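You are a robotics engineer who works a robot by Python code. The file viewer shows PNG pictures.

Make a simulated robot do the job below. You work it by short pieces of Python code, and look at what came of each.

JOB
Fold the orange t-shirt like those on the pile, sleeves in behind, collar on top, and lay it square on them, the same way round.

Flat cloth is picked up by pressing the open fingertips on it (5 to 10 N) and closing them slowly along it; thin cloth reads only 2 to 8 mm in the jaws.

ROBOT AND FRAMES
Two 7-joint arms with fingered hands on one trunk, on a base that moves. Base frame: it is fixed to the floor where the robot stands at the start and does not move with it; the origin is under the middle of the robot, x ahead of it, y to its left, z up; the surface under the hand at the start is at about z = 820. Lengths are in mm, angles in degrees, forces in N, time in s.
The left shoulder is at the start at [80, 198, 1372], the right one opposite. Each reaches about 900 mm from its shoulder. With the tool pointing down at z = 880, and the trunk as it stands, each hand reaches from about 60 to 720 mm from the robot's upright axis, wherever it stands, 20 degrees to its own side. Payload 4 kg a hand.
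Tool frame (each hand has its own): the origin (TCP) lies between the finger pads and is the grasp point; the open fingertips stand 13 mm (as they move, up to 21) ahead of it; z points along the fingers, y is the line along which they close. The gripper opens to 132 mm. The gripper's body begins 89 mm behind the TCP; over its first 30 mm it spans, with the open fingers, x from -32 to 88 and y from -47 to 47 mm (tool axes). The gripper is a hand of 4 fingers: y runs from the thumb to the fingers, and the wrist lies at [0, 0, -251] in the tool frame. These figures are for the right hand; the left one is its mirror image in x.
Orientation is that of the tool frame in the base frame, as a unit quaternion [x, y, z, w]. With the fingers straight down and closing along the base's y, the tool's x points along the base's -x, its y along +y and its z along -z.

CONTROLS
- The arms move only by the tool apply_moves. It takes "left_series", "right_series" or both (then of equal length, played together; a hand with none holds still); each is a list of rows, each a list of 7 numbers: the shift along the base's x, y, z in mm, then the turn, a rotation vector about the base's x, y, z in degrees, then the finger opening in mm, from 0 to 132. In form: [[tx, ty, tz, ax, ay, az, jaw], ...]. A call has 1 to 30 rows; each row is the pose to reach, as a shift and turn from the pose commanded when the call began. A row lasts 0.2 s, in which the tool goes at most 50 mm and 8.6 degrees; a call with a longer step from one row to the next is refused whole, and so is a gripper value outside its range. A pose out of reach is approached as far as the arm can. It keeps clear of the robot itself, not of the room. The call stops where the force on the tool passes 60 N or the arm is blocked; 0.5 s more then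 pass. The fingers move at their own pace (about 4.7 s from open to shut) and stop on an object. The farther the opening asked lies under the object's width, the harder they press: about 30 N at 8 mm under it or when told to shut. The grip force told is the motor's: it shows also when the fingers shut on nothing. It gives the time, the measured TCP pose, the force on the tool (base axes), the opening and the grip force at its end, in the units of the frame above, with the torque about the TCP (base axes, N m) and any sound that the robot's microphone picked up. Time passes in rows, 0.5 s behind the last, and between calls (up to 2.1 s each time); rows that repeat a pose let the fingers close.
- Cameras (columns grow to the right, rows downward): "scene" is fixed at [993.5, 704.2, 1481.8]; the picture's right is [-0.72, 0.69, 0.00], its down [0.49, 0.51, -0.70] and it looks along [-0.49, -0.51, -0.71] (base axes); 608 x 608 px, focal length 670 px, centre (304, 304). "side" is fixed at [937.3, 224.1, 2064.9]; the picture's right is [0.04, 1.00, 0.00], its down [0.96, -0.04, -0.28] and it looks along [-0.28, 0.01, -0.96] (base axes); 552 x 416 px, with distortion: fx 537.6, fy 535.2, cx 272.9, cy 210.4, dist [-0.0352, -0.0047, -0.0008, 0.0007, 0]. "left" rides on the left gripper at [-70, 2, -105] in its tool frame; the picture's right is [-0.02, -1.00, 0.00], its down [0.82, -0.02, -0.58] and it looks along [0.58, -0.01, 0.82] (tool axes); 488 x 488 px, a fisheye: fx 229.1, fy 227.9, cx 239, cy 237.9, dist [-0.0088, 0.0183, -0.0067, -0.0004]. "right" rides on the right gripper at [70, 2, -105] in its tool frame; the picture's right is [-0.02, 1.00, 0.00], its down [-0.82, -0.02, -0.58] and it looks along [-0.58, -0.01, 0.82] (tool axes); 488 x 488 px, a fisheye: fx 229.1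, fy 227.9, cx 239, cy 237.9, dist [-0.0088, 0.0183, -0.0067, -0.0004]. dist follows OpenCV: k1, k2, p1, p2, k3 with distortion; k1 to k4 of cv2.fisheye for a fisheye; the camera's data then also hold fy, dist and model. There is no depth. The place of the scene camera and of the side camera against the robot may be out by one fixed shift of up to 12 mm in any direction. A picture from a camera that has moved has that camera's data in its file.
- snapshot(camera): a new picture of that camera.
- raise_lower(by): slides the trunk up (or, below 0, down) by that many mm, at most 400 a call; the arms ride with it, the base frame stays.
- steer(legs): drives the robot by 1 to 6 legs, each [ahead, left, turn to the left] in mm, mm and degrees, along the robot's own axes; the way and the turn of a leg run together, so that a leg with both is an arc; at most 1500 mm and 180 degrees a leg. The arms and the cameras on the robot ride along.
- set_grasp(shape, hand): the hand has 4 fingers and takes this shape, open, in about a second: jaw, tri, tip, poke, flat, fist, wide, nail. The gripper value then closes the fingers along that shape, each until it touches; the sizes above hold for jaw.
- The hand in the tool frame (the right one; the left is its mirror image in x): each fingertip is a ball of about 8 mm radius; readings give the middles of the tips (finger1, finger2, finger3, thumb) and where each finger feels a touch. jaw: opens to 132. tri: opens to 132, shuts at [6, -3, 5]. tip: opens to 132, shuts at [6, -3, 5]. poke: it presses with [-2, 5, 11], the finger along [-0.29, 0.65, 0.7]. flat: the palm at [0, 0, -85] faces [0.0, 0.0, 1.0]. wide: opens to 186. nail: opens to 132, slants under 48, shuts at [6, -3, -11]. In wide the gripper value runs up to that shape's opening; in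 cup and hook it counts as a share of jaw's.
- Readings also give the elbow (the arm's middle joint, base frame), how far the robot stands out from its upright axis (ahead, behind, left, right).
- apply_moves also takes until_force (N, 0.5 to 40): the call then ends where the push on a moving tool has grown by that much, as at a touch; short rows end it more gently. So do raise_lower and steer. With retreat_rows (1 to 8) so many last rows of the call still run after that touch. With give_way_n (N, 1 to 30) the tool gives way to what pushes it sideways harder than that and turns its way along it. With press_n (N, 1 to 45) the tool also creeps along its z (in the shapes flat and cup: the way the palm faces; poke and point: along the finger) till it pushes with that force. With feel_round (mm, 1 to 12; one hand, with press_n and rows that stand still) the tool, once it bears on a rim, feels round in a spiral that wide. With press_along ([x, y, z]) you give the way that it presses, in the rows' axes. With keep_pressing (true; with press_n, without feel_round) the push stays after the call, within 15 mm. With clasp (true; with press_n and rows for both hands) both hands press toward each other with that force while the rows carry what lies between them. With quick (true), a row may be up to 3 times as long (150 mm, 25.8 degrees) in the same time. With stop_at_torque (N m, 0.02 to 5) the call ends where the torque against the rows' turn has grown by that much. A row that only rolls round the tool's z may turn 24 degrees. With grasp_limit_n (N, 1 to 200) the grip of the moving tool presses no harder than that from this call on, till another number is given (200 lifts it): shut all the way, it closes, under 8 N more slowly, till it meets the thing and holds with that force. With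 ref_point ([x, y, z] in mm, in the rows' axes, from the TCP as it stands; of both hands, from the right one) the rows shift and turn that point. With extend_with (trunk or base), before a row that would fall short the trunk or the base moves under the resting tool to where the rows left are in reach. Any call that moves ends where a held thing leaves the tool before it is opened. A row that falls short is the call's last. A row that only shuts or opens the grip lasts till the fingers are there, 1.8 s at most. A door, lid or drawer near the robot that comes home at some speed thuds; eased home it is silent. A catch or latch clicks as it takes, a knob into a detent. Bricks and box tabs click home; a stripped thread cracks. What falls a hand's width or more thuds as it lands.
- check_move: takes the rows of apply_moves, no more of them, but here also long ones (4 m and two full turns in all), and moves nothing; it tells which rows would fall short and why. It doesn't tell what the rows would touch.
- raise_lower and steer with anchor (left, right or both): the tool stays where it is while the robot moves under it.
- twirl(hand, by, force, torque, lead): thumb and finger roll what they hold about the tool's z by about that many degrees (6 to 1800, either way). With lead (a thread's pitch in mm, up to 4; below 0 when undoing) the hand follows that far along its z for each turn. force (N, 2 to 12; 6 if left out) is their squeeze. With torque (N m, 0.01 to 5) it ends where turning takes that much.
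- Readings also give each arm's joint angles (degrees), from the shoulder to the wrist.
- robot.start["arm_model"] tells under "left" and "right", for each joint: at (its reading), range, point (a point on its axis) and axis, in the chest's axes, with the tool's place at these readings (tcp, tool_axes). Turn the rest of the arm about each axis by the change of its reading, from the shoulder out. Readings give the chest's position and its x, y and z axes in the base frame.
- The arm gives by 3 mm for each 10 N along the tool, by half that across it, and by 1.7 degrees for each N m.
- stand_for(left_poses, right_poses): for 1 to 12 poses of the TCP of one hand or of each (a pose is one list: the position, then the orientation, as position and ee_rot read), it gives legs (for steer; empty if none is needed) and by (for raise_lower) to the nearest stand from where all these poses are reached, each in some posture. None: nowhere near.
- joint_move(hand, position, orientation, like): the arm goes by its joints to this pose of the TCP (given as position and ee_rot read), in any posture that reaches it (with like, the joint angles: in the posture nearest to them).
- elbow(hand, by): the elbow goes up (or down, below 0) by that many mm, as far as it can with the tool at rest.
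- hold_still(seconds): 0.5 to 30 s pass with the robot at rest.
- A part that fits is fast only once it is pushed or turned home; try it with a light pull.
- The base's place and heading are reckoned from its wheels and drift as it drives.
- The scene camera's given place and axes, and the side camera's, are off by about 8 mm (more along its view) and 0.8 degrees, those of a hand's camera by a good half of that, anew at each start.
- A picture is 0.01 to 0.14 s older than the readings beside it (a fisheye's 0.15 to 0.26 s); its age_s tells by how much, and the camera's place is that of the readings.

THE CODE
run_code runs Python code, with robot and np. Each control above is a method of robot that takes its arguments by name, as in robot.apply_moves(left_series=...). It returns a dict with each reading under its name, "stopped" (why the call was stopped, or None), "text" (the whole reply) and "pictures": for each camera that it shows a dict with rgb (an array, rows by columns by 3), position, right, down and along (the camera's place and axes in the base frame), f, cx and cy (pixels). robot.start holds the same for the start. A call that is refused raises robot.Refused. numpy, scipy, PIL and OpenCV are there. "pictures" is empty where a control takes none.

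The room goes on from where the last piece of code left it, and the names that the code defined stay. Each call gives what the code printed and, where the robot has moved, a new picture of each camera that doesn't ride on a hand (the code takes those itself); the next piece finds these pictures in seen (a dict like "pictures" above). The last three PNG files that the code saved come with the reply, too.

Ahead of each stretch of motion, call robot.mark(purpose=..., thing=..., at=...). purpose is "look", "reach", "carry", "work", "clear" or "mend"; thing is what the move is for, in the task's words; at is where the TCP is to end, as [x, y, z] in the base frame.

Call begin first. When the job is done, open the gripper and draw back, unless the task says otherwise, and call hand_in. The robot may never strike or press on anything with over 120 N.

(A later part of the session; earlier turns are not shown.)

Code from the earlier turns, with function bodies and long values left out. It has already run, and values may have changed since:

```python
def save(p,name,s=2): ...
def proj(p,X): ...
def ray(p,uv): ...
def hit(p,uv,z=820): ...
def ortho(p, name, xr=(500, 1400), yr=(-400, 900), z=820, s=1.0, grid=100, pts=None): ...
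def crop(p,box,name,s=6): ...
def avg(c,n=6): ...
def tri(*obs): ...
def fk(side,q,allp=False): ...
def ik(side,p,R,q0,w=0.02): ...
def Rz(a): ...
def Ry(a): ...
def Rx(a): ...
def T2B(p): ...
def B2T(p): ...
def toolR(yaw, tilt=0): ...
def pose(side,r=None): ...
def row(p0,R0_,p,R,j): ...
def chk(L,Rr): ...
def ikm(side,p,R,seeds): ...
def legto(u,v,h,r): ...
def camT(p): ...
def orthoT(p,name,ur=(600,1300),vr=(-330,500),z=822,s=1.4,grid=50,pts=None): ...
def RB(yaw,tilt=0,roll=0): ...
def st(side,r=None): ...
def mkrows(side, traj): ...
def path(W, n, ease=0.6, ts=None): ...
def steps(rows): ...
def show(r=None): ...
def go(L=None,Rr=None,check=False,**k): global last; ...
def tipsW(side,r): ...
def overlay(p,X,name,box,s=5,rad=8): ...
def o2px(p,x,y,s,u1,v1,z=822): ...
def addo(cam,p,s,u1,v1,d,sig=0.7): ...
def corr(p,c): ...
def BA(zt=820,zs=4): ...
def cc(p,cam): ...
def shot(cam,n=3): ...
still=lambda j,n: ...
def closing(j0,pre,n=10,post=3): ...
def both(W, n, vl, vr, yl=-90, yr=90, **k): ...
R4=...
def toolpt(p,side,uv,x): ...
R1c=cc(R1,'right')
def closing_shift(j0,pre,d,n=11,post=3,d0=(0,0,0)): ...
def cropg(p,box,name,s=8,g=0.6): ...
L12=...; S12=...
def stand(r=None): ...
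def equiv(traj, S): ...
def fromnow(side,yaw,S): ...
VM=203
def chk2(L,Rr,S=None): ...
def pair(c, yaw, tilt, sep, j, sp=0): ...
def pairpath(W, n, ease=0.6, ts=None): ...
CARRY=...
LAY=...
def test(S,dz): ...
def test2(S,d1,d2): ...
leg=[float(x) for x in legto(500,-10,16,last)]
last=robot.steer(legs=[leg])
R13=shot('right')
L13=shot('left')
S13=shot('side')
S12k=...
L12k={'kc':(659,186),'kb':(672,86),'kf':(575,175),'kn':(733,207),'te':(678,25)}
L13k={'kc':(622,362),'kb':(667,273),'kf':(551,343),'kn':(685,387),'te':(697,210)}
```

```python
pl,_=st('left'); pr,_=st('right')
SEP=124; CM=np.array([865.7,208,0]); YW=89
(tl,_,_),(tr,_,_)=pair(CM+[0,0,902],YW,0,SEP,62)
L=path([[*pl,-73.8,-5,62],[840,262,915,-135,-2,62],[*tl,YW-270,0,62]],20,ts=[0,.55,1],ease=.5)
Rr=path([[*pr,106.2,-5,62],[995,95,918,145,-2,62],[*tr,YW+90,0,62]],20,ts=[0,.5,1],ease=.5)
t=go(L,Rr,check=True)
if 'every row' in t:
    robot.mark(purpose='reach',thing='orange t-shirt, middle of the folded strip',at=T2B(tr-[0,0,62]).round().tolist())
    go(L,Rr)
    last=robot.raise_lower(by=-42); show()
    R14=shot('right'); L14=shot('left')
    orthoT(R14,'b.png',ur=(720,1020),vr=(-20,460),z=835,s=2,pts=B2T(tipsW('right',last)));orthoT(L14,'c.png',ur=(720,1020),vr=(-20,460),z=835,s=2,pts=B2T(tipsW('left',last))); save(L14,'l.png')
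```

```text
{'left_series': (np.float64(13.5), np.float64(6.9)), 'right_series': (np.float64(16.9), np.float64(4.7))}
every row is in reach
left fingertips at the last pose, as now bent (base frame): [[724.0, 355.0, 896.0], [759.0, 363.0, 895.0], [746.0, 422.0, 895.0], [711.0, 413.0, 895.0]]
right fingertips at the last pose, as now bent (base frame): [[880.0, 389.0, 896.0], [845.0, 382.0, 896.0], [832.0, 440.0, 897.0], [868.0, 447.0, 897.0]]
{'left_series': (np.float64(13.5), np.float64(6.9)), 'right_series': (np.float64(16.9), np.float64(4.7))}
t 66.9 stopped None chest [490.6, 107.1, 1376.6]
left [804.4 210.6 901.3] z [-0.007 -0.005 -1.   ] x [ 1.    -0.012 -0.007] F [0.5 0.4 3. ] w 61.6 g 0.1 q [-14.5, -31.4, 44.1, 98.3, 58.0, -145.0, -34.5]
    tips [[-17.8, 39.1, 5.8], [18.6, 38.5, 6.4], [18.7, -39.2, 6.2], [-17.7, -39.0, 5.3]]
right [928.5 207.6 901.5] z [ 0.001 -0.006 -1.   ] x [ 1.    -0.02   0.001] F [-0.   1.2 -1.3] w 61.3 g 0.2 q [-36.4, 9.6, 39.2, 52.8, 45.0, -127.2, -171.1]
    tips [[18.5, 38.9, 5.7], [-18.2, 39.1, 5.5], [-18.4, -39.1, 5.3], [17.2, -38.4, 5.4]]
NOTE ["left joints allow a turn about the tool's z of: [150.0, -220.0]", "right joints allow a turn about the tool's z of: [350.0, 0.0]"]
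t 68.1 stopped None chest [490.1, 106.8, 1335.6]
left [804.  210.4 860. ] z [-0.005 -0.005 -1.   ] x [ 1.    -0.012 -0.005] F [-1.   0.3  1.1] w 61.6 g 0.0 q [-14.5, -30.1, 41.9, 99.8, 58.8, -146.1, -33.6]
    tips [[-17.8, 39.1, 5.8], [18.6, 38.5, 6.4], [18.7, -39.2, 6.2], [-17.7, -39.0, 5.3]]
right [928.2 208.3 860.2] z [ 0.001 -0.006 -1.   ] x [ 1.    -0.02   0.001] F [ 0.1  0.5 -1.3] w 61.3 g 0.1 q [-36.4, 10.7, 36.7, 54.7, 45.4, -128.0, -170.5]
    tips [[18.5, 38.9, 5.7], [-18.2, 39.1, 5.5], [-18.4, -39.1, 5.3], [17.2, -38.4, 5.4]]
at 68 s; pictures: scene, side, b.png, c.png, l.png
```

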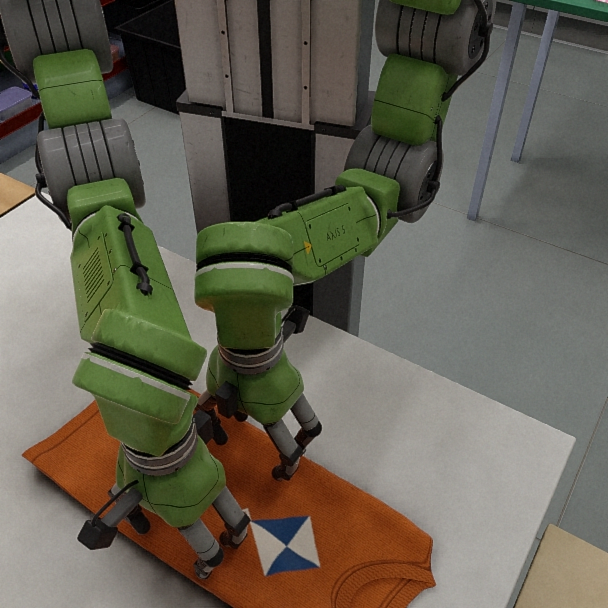

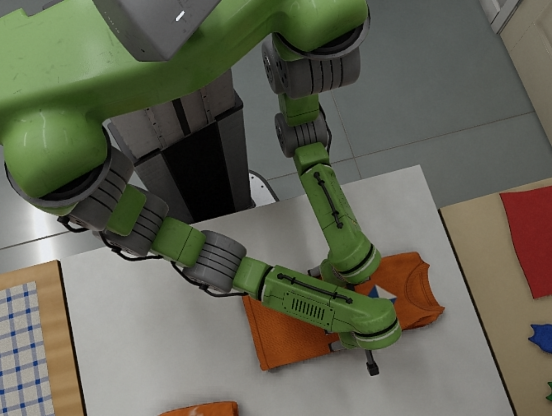

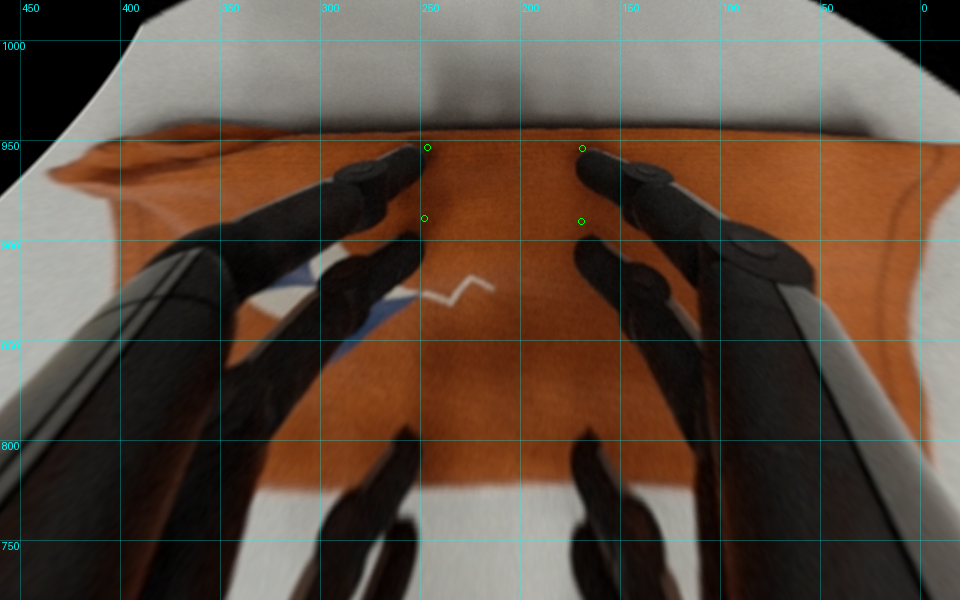

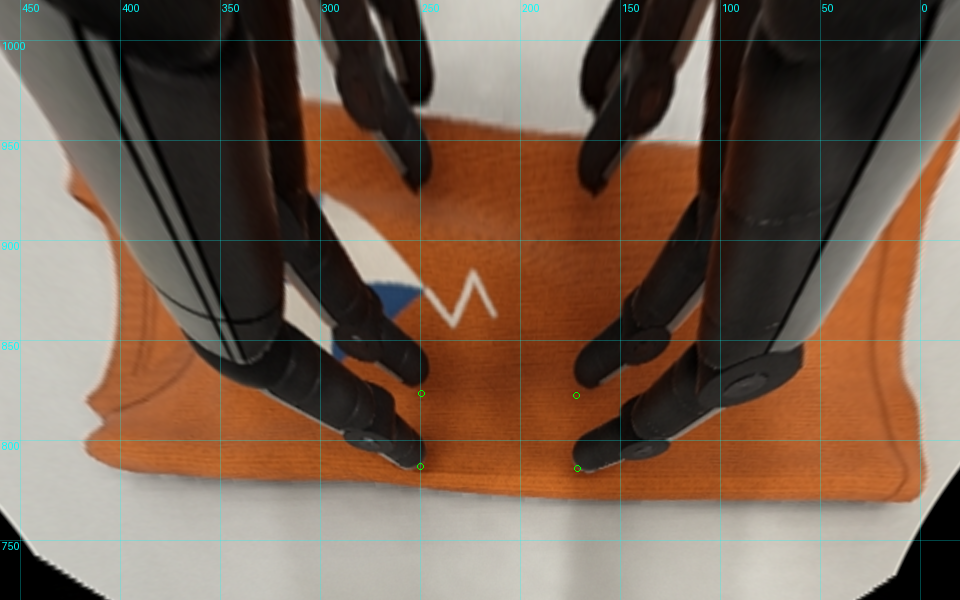

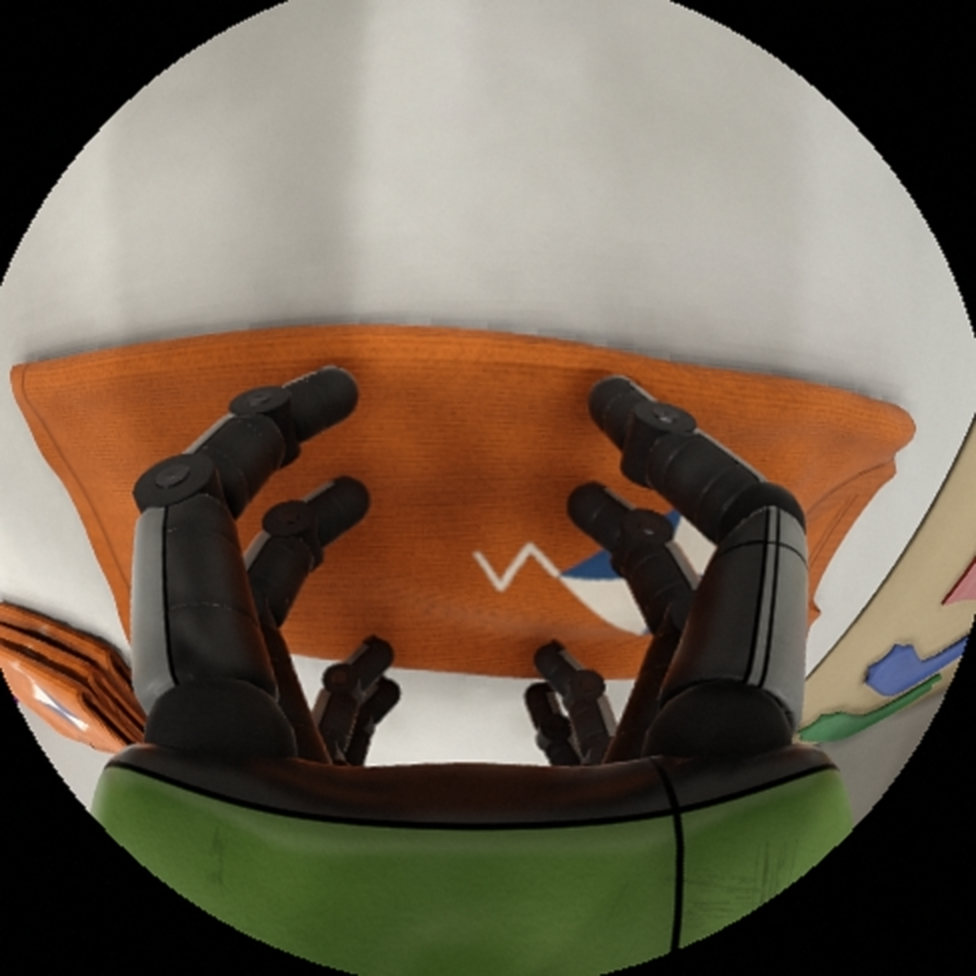

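```python
last=robot.raise_lower(by=-14); show()
robot.mark(purpose='work',thing='orange t-shirt, pinch the cross fold',at=T2B([928,207,837]).round().tolist())
def closing2(j0,pre,d0,n=14,post=4):
    d0=T2B(d0).round(2).tolist()
    return [[*d0,0,0,0,j0]]*pre+[[*d0,0,0,0,round(j0*(1-(i+1)/n),1)] for i in range(n)]+[[*d0,0,0,0,0]]*post
last=robot.apply_moves(left_series=closing2(62,10,[0,-1.5,0]),right_series=closing2(62,10,[0,-1.5,0]),press_n=8); show(); print([l for l in last['text'].split('\n') if 'touch' in l or 'mean' in l])
R15=shot('right'); L15=shot('left'); save(R15,'r.png');save(L15,'l.png')
```

```text
t 68.9 stopped None chest [490.5, 107.1, 1322.1]
left [804.4 210.2 845.4] z [-0.005 -0.005 -1.   ] x [ 1.    -0.012 -0.005] F [-0.9  1.1  1.6] w 61.6 g 0.0 q [-14.6, -29.9, 41.5, 99.9, 58.6, -145.8, -33.8]
    tips [[-17.8, 39.1, 5.8], [18.6, 38.5, 6.4], [18.7, -39.2, 6.2], [-17.7, -39.0, 5.3]]
right [929.1 208.6 845.6] z [ 0.001 -0.006 -1.   ] x [ 1.    -0.02   0.001] F [-0.9 -0.3  0.2] w 61.3 g 0.0 q [-36.4, 11.0, 35.9, 55.2, 45.5, -128.0, -170.6]
    tips [[18.5, 38.9, 5.7], [-18.2, 39.1, 5.5], [-18.4, -39.1, 5.3], [17.2, -38.4, 5.4]]
t 78.6 stopped None chest [489.1, 106.0, 1322.2]
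left [804.6 209.3 835.7] z [-0.002 -0.002 -1.   ] x [ 1.    -0.016 -0.002] F [-0.5  1.5  6.4] w 14.6 g 30.1 q [-14.9, -28.9, 39.1, 99.9, 55.9, -142.6, -36.2]
    tips [[-17.6, 8.2, 1.8], [19.0, 8.8, 3.0], [16.7, -10.1, 1.5], [-18.4, -10.9, 2.5]]
right [929.1 207.  834.5] z [ 0.004 -0.001 -1.   ] x [ 1.    -0.022  0.004] F [0.1 2.  7.7] w 14.8 g 30.0 q [-36.1, 11.2, 34.2, 55.2, 43.8, -125.1, -172.5]
    tips [[17.7, 8.5, 2.0], [-17.6, 10.1, 2.0], [-17.6, -9.8, 1.8], [17.5, -9.7, 3.0]]
['left_mean force: [-0.98, 0.29, 7.03]', 'right_mean force: [-0.17, 0.7, 7.19]']
at 79 s; pictures: scene, side, r.png, l.png
```

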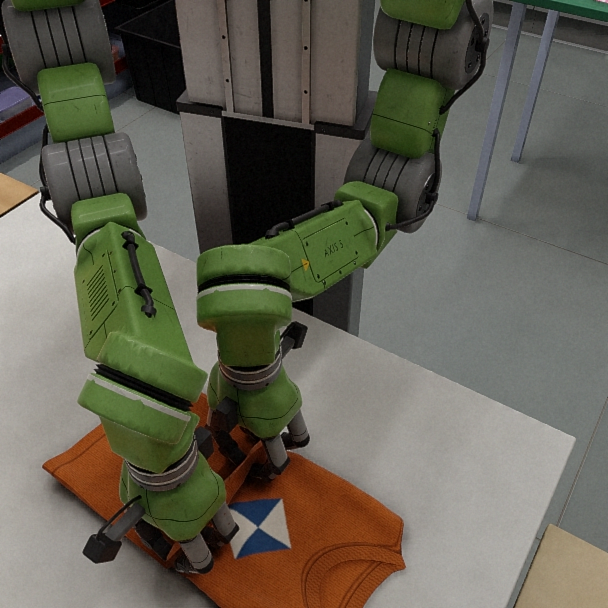

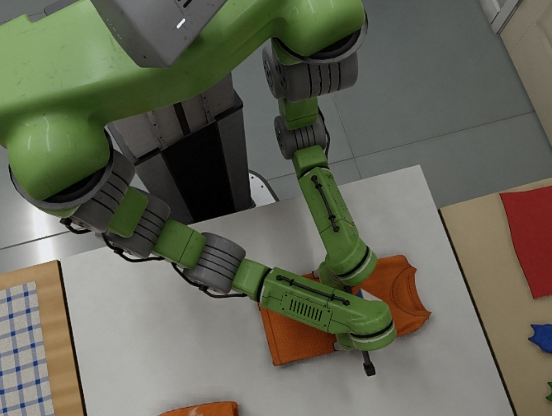

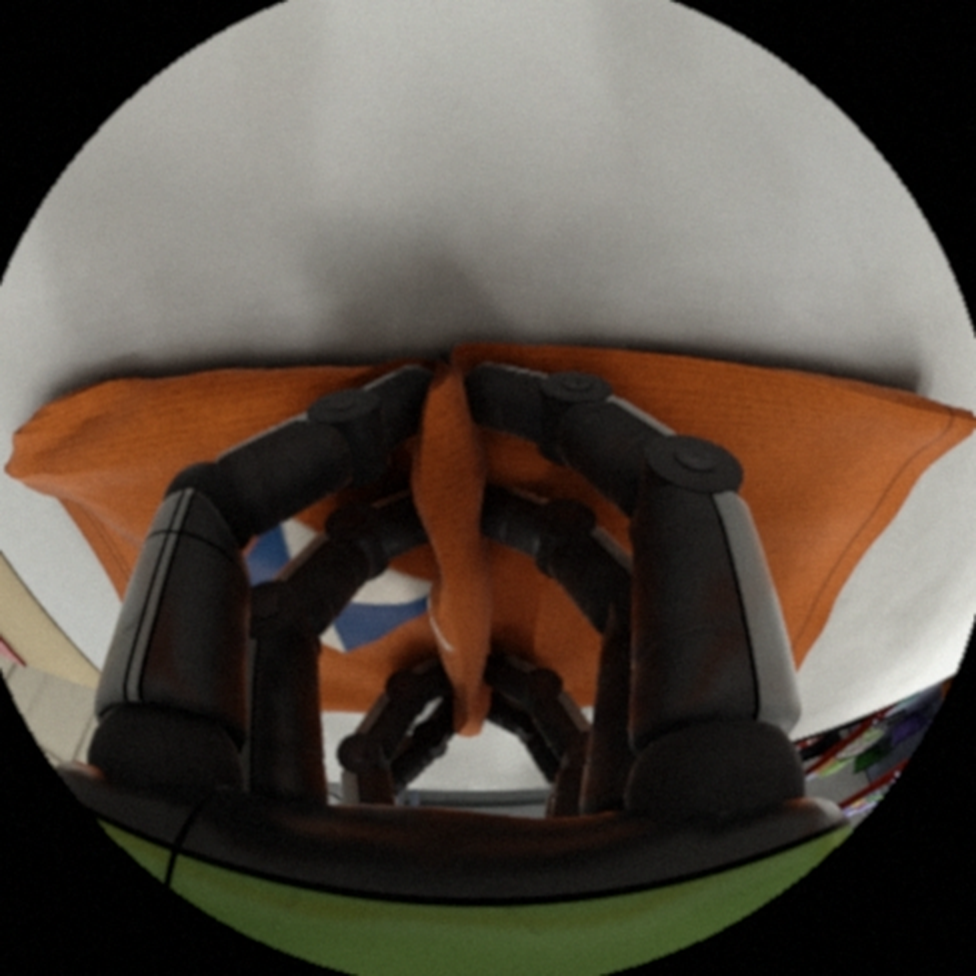

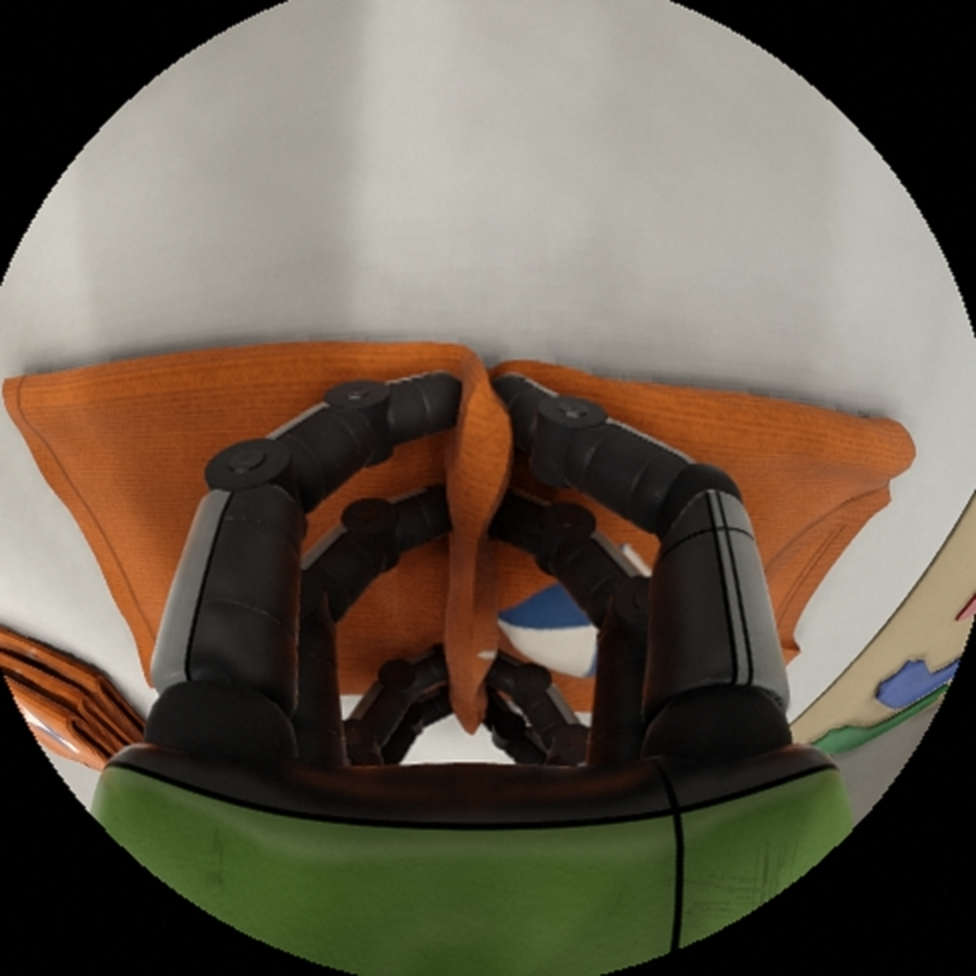

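```python
robot.mark(purpose='carry',thing='orange t-shirt, lift by the cross fold',at=T2B([929,207,935]).round().tolist())
last=robot.raise_lower(by=98); show()
pl,_=st('left'); pr,_=st('right'); c=(pl+pr)/2; SEP=float(np.linalg.norm(pl-pr)); print(c,SEP,last['trunk travel left (down, up)'])
R16=shot('right'); L16=shot('left'); save(R16,'r.png');save(L16,'l.png')
```

```text
t 80.5 stopped None chest [490.5, 107.2, 1417.7]
left [804.3 209.3 930.6] z [-0.004 -0.003 -1.   ] x [ 1.    -0.014 -0.004] F [-0.7  0.6  0.5] w 14.3 g 30.7 q [-14.9, -30.0, 40.5, 99.1, 55.5, -141.8, -36.7]
    tips [[-17.9, 9.0, 2.2], [19.0, 8.8, 3.0], [16.7, -10.1, 1.5], [-18.4, -10.9, 2.5]]
right [928.6 207.  927.4] z [ 0.001 -0.004 -1.   ] x [ 1.    -0.02   0.002] F [-0.9  0.7 -0.4] w 14.6 g 30.2 q [-36.3, 11.8, 32.3, 56.6, 44.1, -125.7, -172.1]
    tips [[17.7, 8.5, 2.0], [-17.6, 10.1, 2.0], [-17.6, -9.8, 1.8], [17.5, -9.7, 3.0]]
[866.47200911 208.13964045 929.        ] 124.3339454855351 [-830.0, 10.0]
at 81 s; pictures: scene, side, r.png, l.png
```

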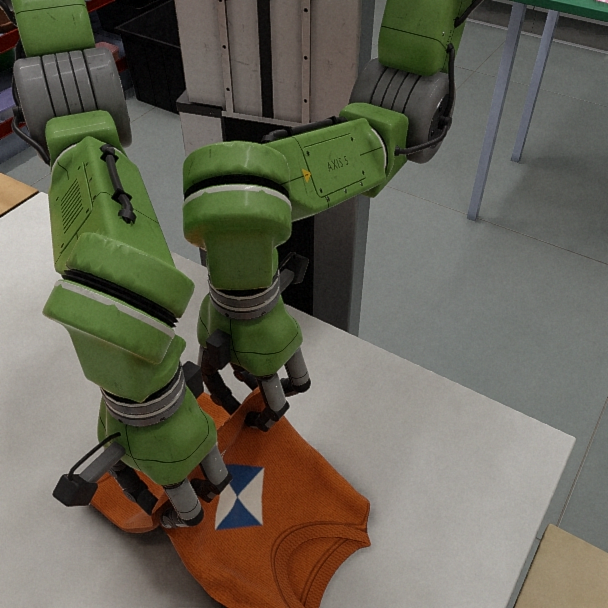

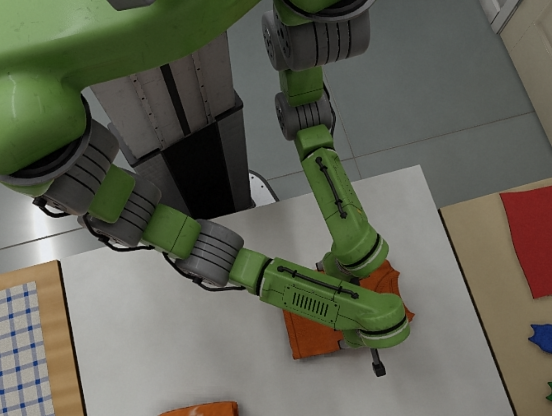

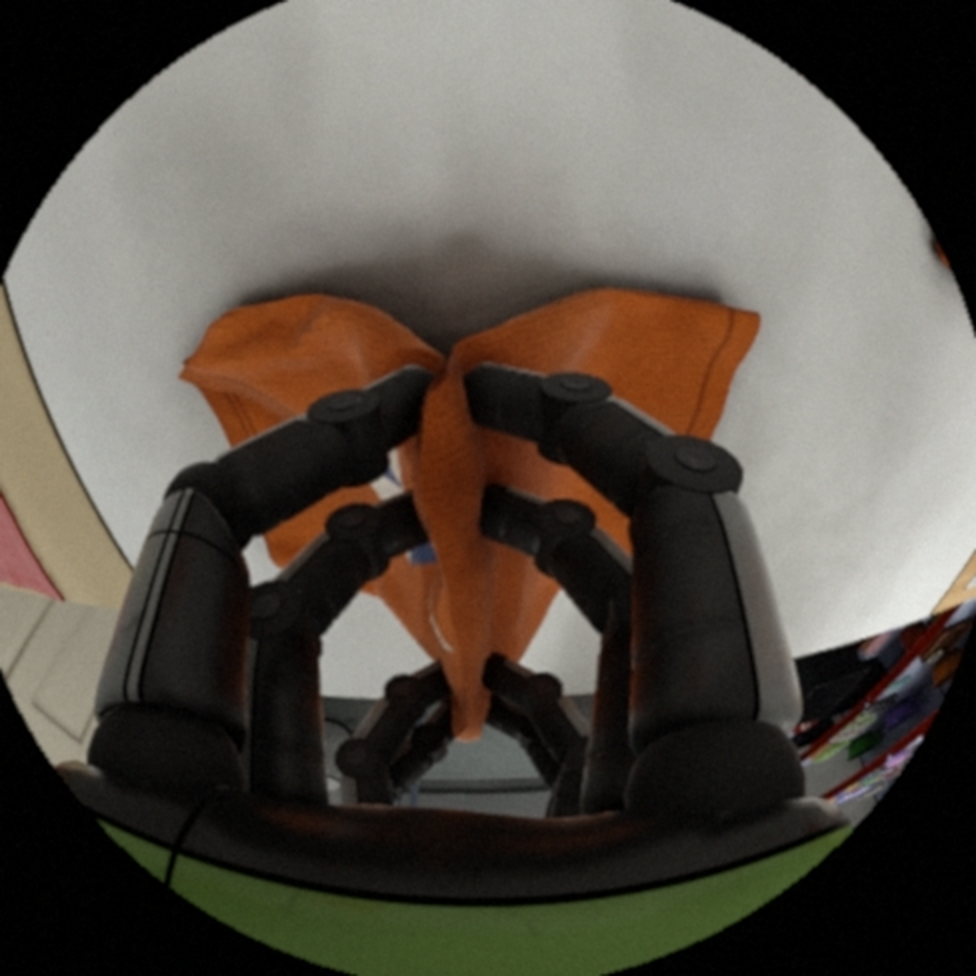

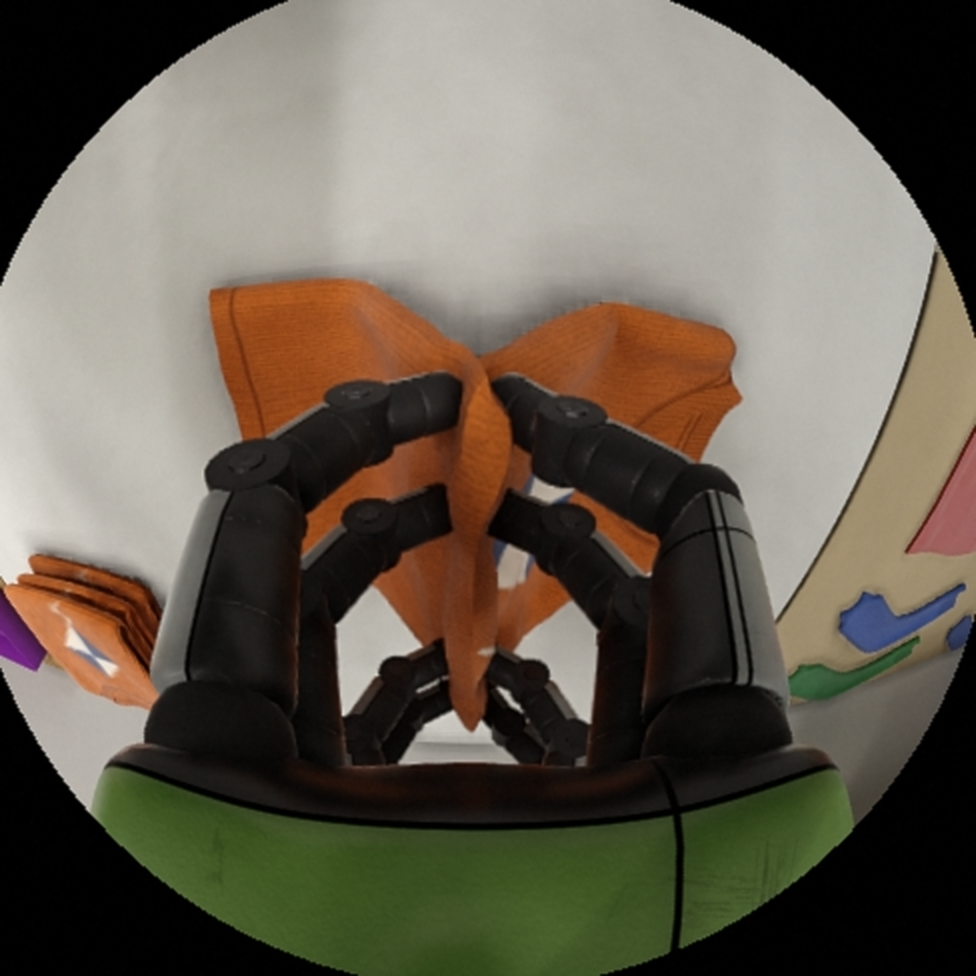

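```python
SEP=124.3
W=[[*c,89,0,SEP,0],[868,207,990,89,1,SEP,0],[874,203,1035,87,4,SEP,0],[892,185,1066,80,9,SEP,0]]
L,Rr=pairpath(W,11)
t=chk2(L,Rr); print(t)
if 'every row' in t:
    robot.mark(purpose='carry',thing='orange t-shirt, to the pile',at=T2B([1003,-232,915]).round().tolist())
    go(L,Rr)
    R17=shot('right'); L17=shot('left'); save(R17,'r.png');save(L17,'l.png'); C17=shot('scene'); crop(C17,(0,250,360,608),'c.png',3)
```

```text
every row is in reach
{'left_series': (np.float64(18.4), np.float64(2.8)), 'right_series': (np.float64(18.4), np.float64(2.8))}
t 83.4 stopped None chest [490.8, 107.0, 1423.3]
left [ 830.9  195.4 1067.1] z [ 0.029  0.153 -0.988] x [ 0.985 -0.172  0.003] F [-1.1  0.8 -0.8] w 14.0 g 29.9 q [-25.0, -44.5, 85.2, 78.3, 64.9, -164.9, -20.7]
    tips [[-18.2, 7.7, 1.8], [17.8, 8.5, 2.4], [17.8, -8.8, 3.5], [-18.4, -10.9, 2.5]]
right [ 953.4  173.6 1066.2] z [ 0.021  0.154 -0.988] x [ 0.985 -0.171 -0.005] F [-2.4  0.  -1.1] w 14.3 g 30.0 q [-28.5, 3.1, 49.6, 69.7, 70.9, -153.7, -147.8]
    tips [[17.7, 8.5, 2.0], [-18.3, 9.2, 1.9], [-18.6, -10.1, 3.2], [17.2, -10.0, 3.9]]
NOTE ["left joints allow a turn about the tool's z of: [150.0, -200.0]", "right joints allow a turn about the tool's z of: [340.0, -30.0]"]
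at 85 s; pictures: scene, side, r.png, l.png, c.png
```

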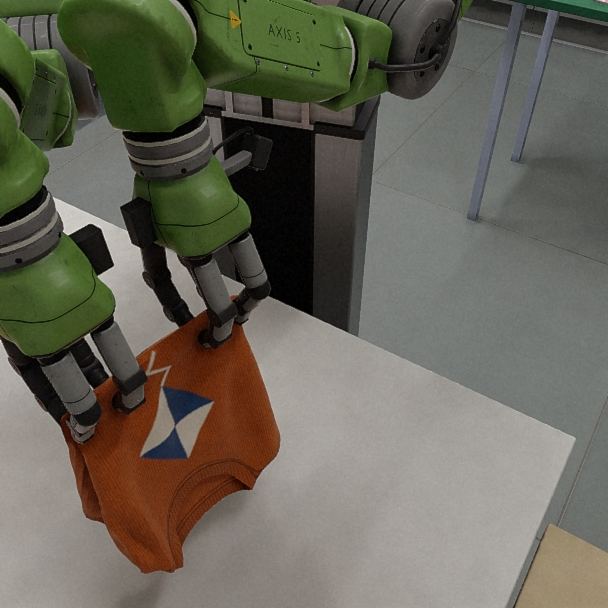

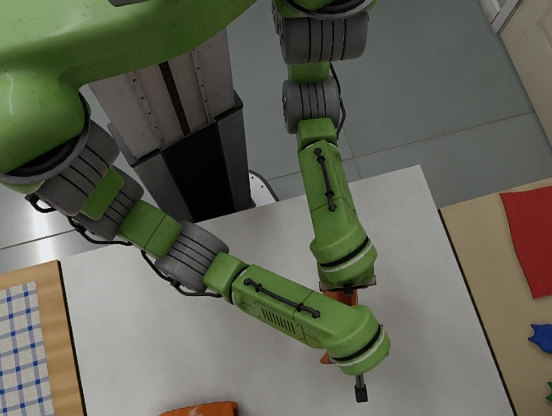

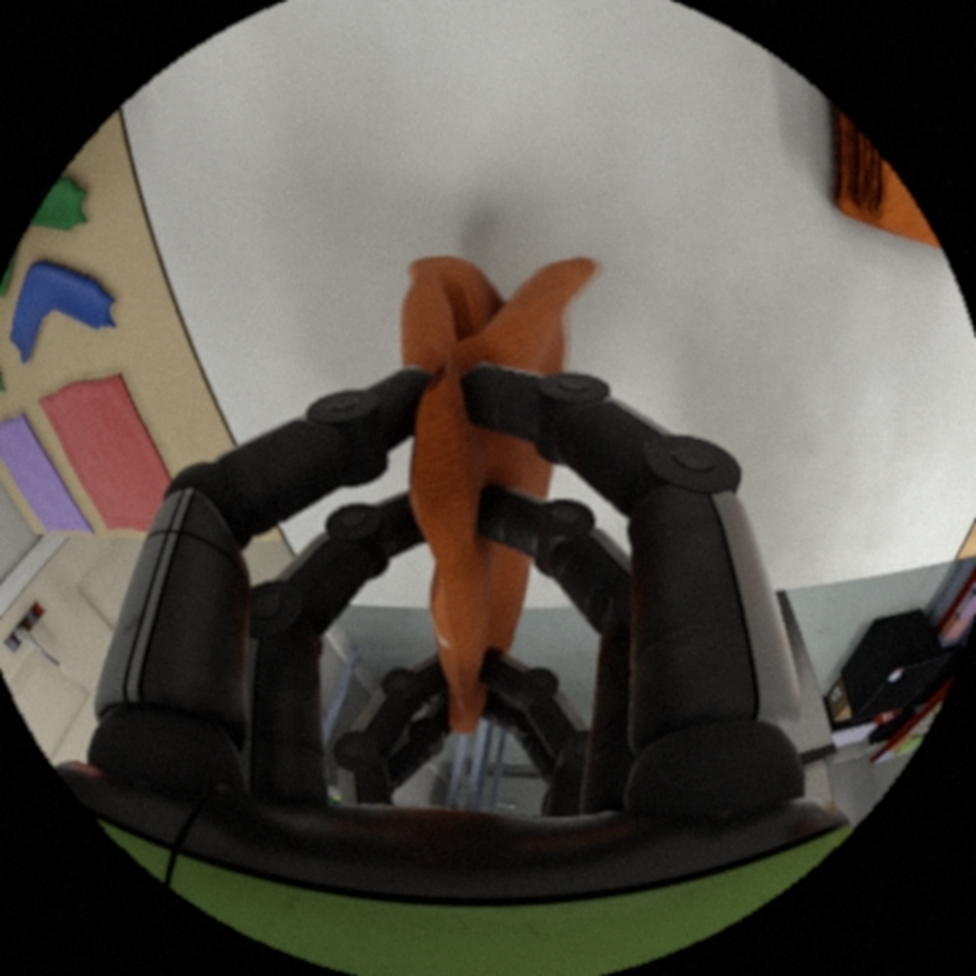

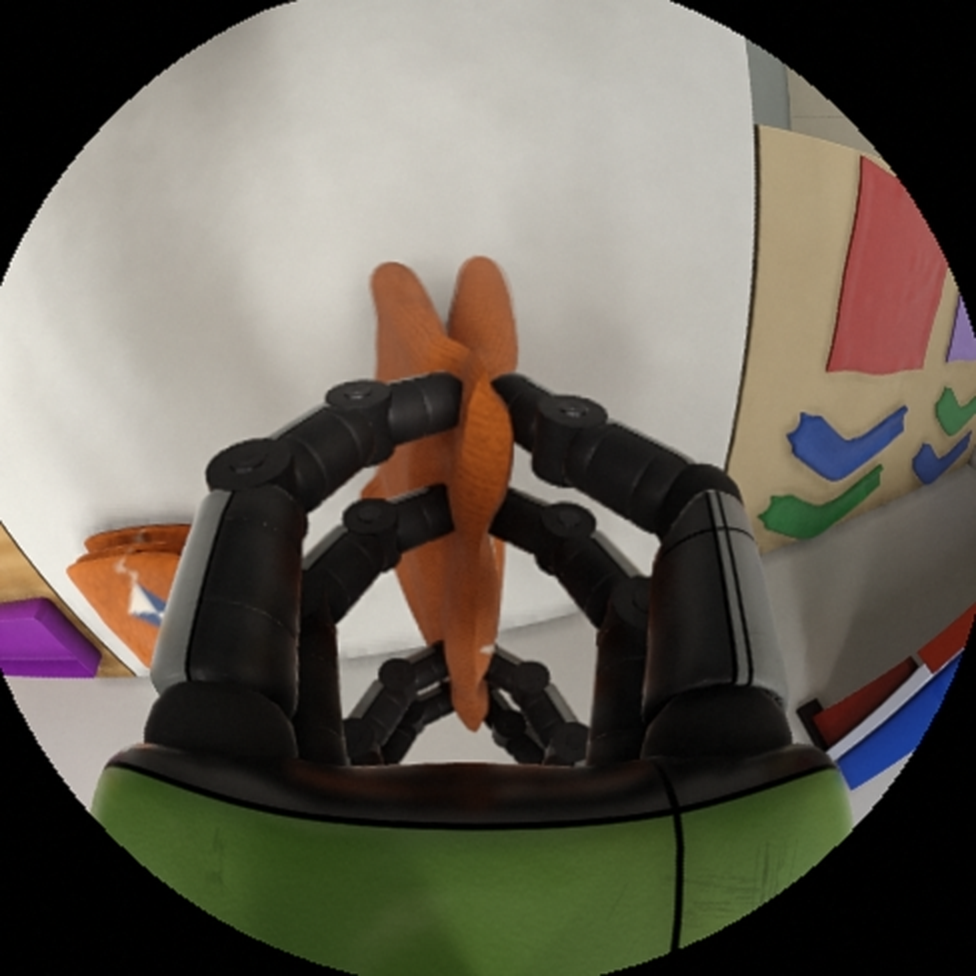

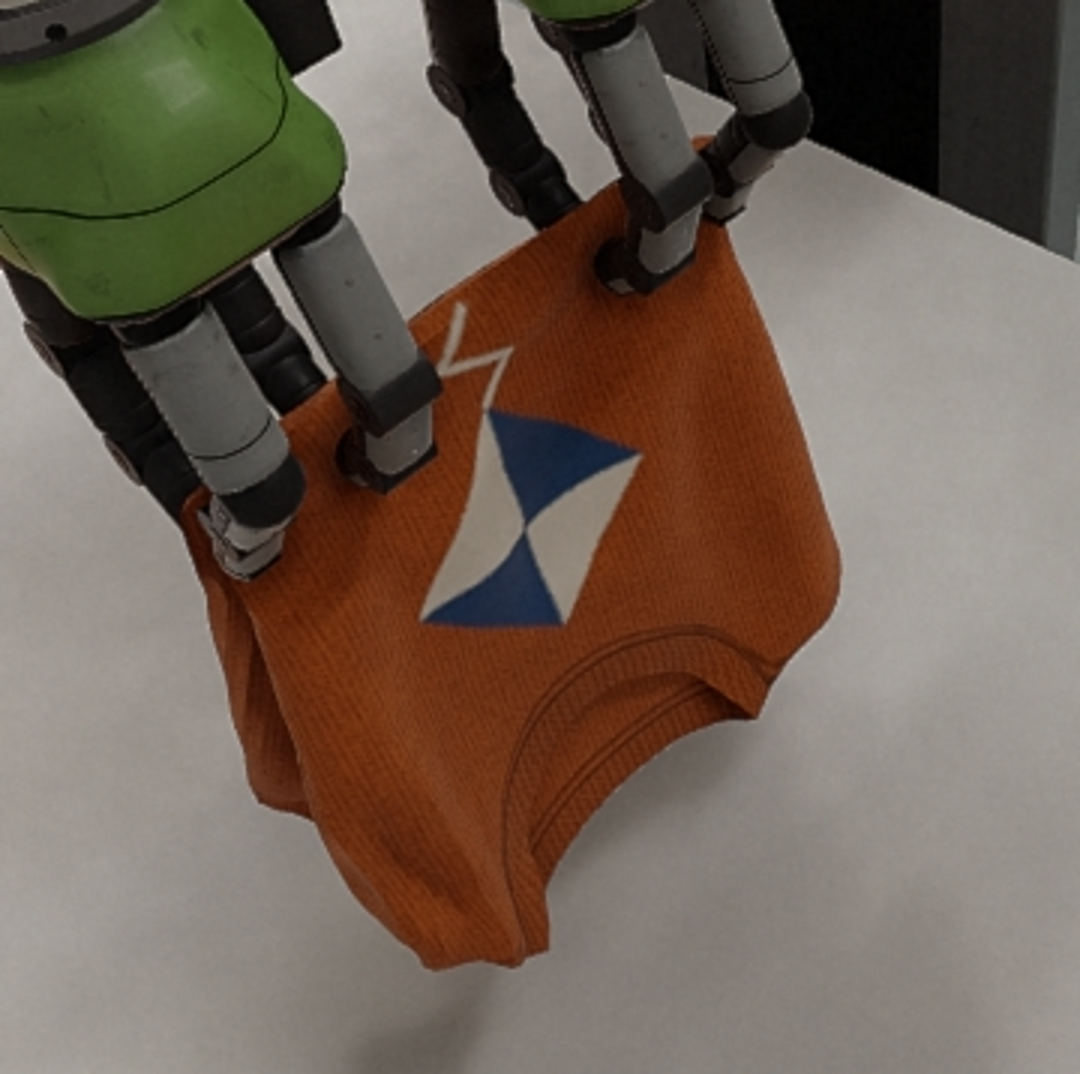

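```python
pl,_=st('left'); pr,_=st('right'); c=(pl+pr)/2
def rel(X): return (Rz(-80)@(B2T(X)-c)).round(0)   # along collar heading, left, up
X,e=tri((R17,(299,132)),(L17,(181,246.5))); print('hem R corner',rel(X),e)
X,e=tri((R17,(299,132)),(C17,(260/3,250+800/3))); print('hem R corner',rel(X),e)
X,e=tri((R17,(205,135)),(C17,(520/3,250+966/3))); print('collar R',rel(X),e)
X,e=tri((R17,(218,128)),(C17,(430/3,250+966/3))); print('shoulder R',rel(X),e)
X,e=tri((L17,(242,128)),(C17,(836/3,250+600/3))); print('shoulder L',rel(X),e)
for z in (860,870,880): print(z,'hem L',rel(hit(L17,(192,133),z)[0]),'tips',rel(hit(C17,(760/3,250+716/3),z)[0]),rel(hit(C17,(547/3,250+950/3),z)[0]))
```

```text
hem R corner [ -52.  -85. -187.] [2.2, 2.2]
hem R corner [ -50.  -89. -193.] [5.1, 5.1]
collar R [  64.  -78. -175.] [3.0, 3.0]
shoulder R [  45.  -92. -171.] [1.9, 1.9]
shoulder L [  36.   91. -196.] [2.6, 2.6]
860 hem L [ -27.   86. -207.] tips [  42.   43. -207.] [  52.  -60. -207.]
870 hem L [ -27.   87. -197.] tips [  47.   39. -197.] [  56.  -62. -197.]
880 hem L [ -27.   89. -187.] tips [  51.   36. -187.] [  61.  -64. -187.]
at 85 s; pictures: none, as the robot has not moved
```

```python
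print('wall',B2T(hit(R13,[(33/2,240/2),(45/2,390/2)],821)).round(),B2T(hit(R4,[(168/2,160/2),(200/2,345/2)],821)).round())
YP=-2.8
vline=lambda u:-170+(u-1000)*np.tan(np.radians(YP))
W=[[*c,80,9,SEP,0],[990,65,1090,50,22,SEP,0],[1125,-105,1100,14,34,SEP,0],[1218,vline(1218),1092,YP,38,SEP,0]]
L,Rr=pairpath(W,24,ease=.8)
LAY=[[1218,vline(1218),1092,YP,38,SEP,0],[1160,vline(1160),1050,YP,38,SEP,0],[1080,vline(1080),975,YP,38,SEP,0],[1005,vline(1005),910,YP,38,SEP,0]]
l2,r2=pairpath(LAY,6,0)
t=chk2(L+l2,Rr+r2); print(t)
if 'every row' in t:
    go(L,Rr)
    R18=shot('right'); L18=shot('left'); save(R18,'r.png');save(L18,'l.png')
```

```text
wall [[1279.  -56.  821.]
 [1281.   31.  821.]] [[1277. -130.  821.]
 [1281.   47.  821.]]
every row is in reach
{'left_series': (np.float64(31.1), np.float64(5.4)), 'right_series': (np.float64(30.7), np.float64(5.4))}
t 90.9 stopped None chest [494.0, 104.5, 1417.5]
left [1223.1 -120.7 1091.1] z [ 0.618 -0.031 -0.786] x [-0.054 -0.999 -0.003] F [-0.6 -0.6  1. ] w 13.7 g 30.2 q [-46.2, 62.9, 8.1, 20.2, -1.1, -67.5, -129.0]
    tips [[-17.8, 7.2, 0.9], [17.8, 8.5, 2.4], [17.8, -8.8, 3.5], [-18.6, -10.3, 3.2]]
right [1214.6 -242.5 1092.4] z [ 0.616 -0.03  -0.788] x [-0.047 -0.999  0.002] F [ 2.  -1.2 -1.2] w 14.0 g 30.3 q [23.7, 2.5, 42.6, 77.8, 34.6, -102.2, -152.4]
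    tips [[17.7, 6.8, 1.4], [-18.2, 8.4, 2.6], [-17.8, -10.6, 2.9], [17.2, -10.0, 3.9]]
NOTE ["left joints allow a turn about the tool's z of: [40.0, -300.0]", "right joints allow a turn about the tool's z of: [330.0, -20.0]"]
at 92 s; pictures: scene, side, r.png, l.png
```

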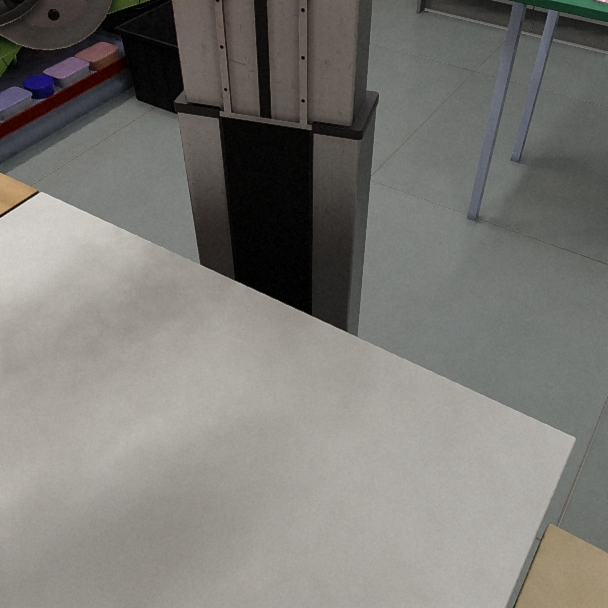

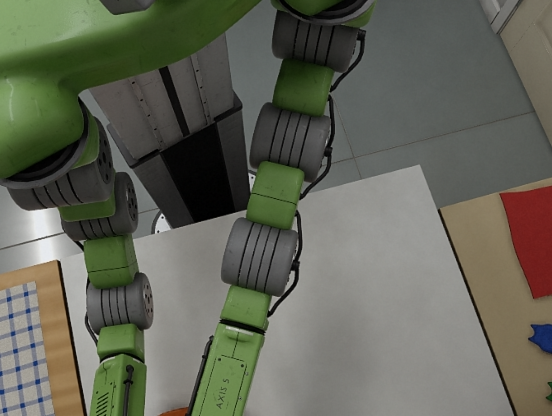

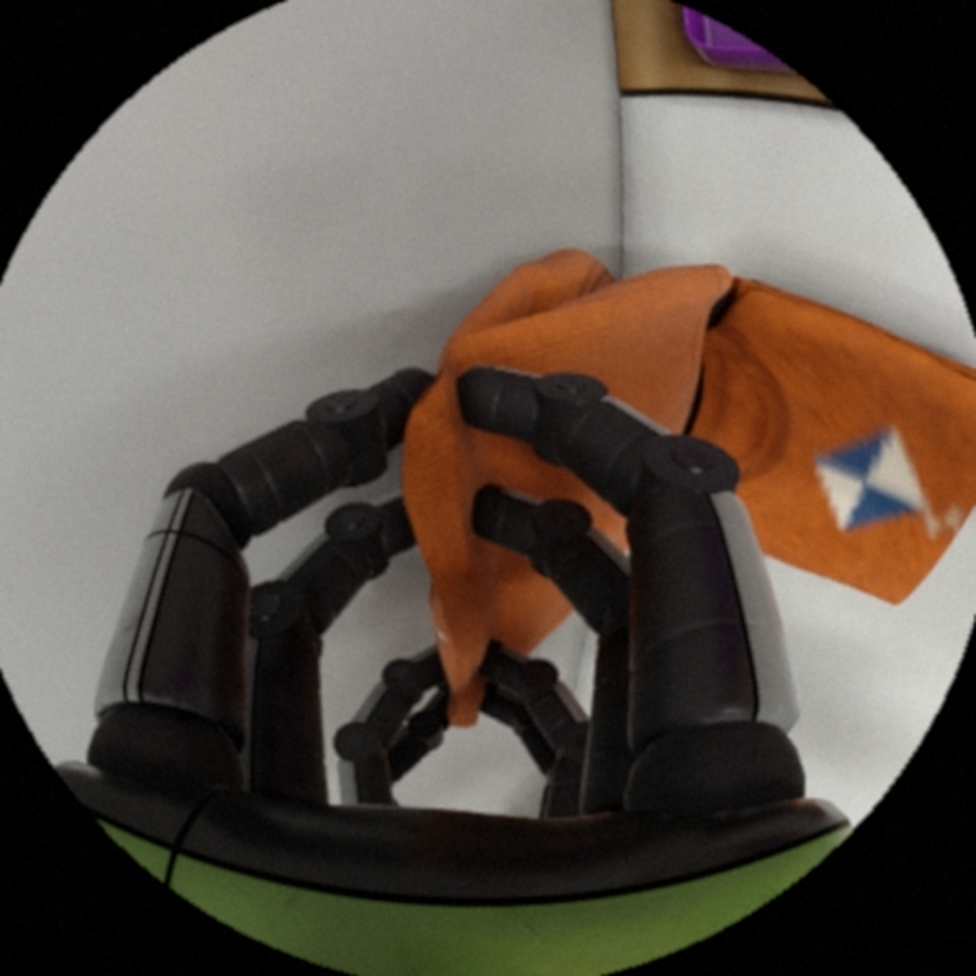

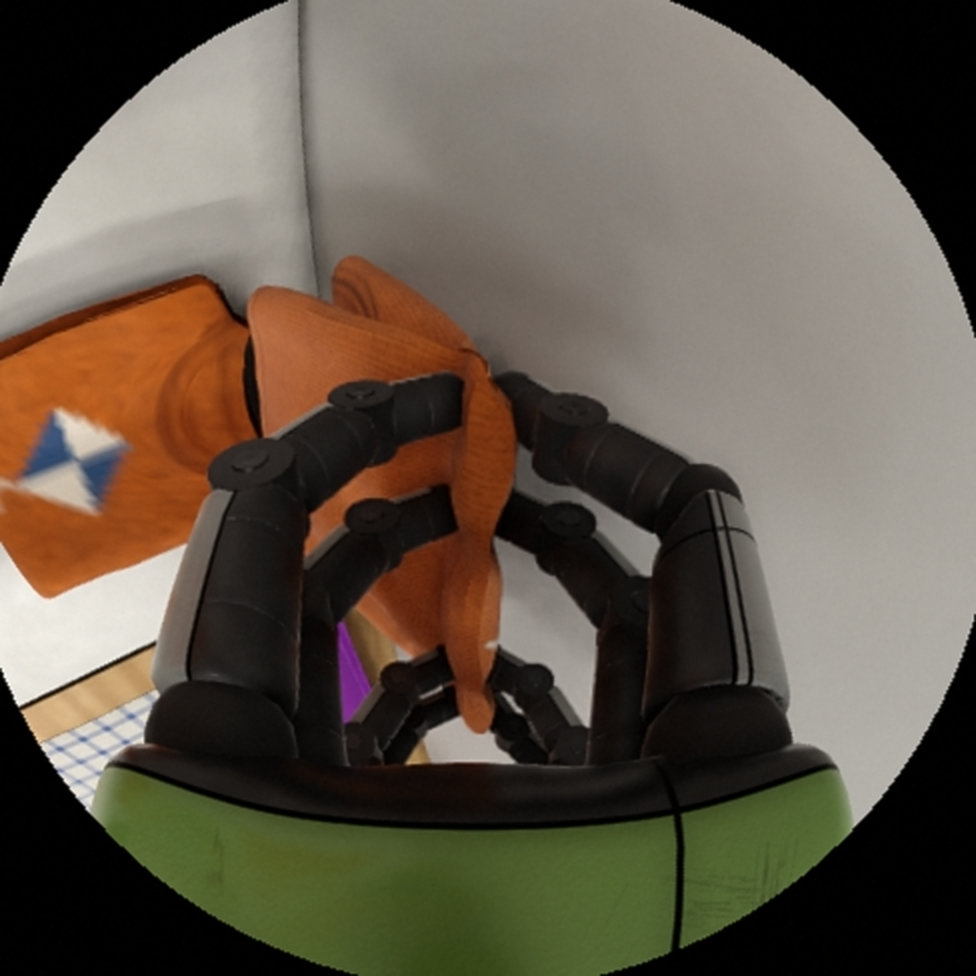

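```python
show()
R18=shot('right',4); L18=shot('left',4)
for nm,a,b in [('kite c',(868,480),(74,461)),('kite L',(846,531),(58,407)),('kite R',(893,427),(99,515)),('kite top',(815,463),(133,447))]:
    X,e=tri((R18,np.array(a)/2-.25),(L18,np.array(b)/2-.25)); print(nm,B2T(X).round(1),e)
for z in (895,905): print(z,'hem R',B2T(hit(R18,np.array((730,270))/2,z)[0]).round(),'hem L',B2T(hit(L18,np.array((252,293))/2,z)[0]).round(),'sh R',B2T(hit(R18,np.array((575,250))/2,z)[0]).round(),'sh L',B2T(hit(L18,np.array((350,257))/2,z)[0]).round())
orthoT(R18,'a.png',ur=(940,1300),vr=(-330,-40),z=873,s=3,grid=20);orthoT(L18,'b.png',ur=(940,1300),vr=(-330,-40),z=873,s=3,grid=20);
```

```text
t 90.9 stopped None chest [494.0, 104.5, 1417.5]
left [1223.1 -120.7 1091.1] z [ 0.618 -0.031 -0.786] x [-0.054 -0.999 -0.003] F [-0.6 -0.6  1. ] w 13.7 g 30.2 q [-46.2, 62.9, 8.1, 20.2, -1.1, -67.5, -129.0]
    tips [[-17.8, 7.2, 0.9], [17.8, 8.5, 2.4], [17.8, -8.8, 3.5], [-18.6, -10.3, 3.2]]
right [1214.6 -242.5 1092.4] z [ 0.616 -0.03  -0.788] x [-0.047 -0.999  0.002] F [ 2.  -1.2 -1.2] w 14.0 g 30.3 q [23.7, 2.5, 42.6, 77.8, 34.6, -102.2, -152.4]
    tips [[17.7, 6.8, 1.4], [-18.2, 8.4, 2.6], [-17.8, -10.6, 2.9], [17.2, -10.0, 3.9]]
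kite c [1066.3 -165.7  874.1] [2.0, 2.0]
kite L [1070.4 -126.7  879.2] [4.9, 4.9]
kite R [1064.8 -207.5  878.9] [2.4, 2.4]
kite top [1109.4 -169.7  884.8] [3.5, 3.5]
895 hem R [1181. -276.  895.] hem L [1213. -100.  895.] sh R [1280. -276.  895.] sh L [1280.  -92.  895.]
905 hem R [1180. -277.  905.] hem L [1211.  -98.  905.] sh R [1275. -277.  905.] sh L [1275.  -90.  905.]
at 92 s; pictures: a.png, b.png
```

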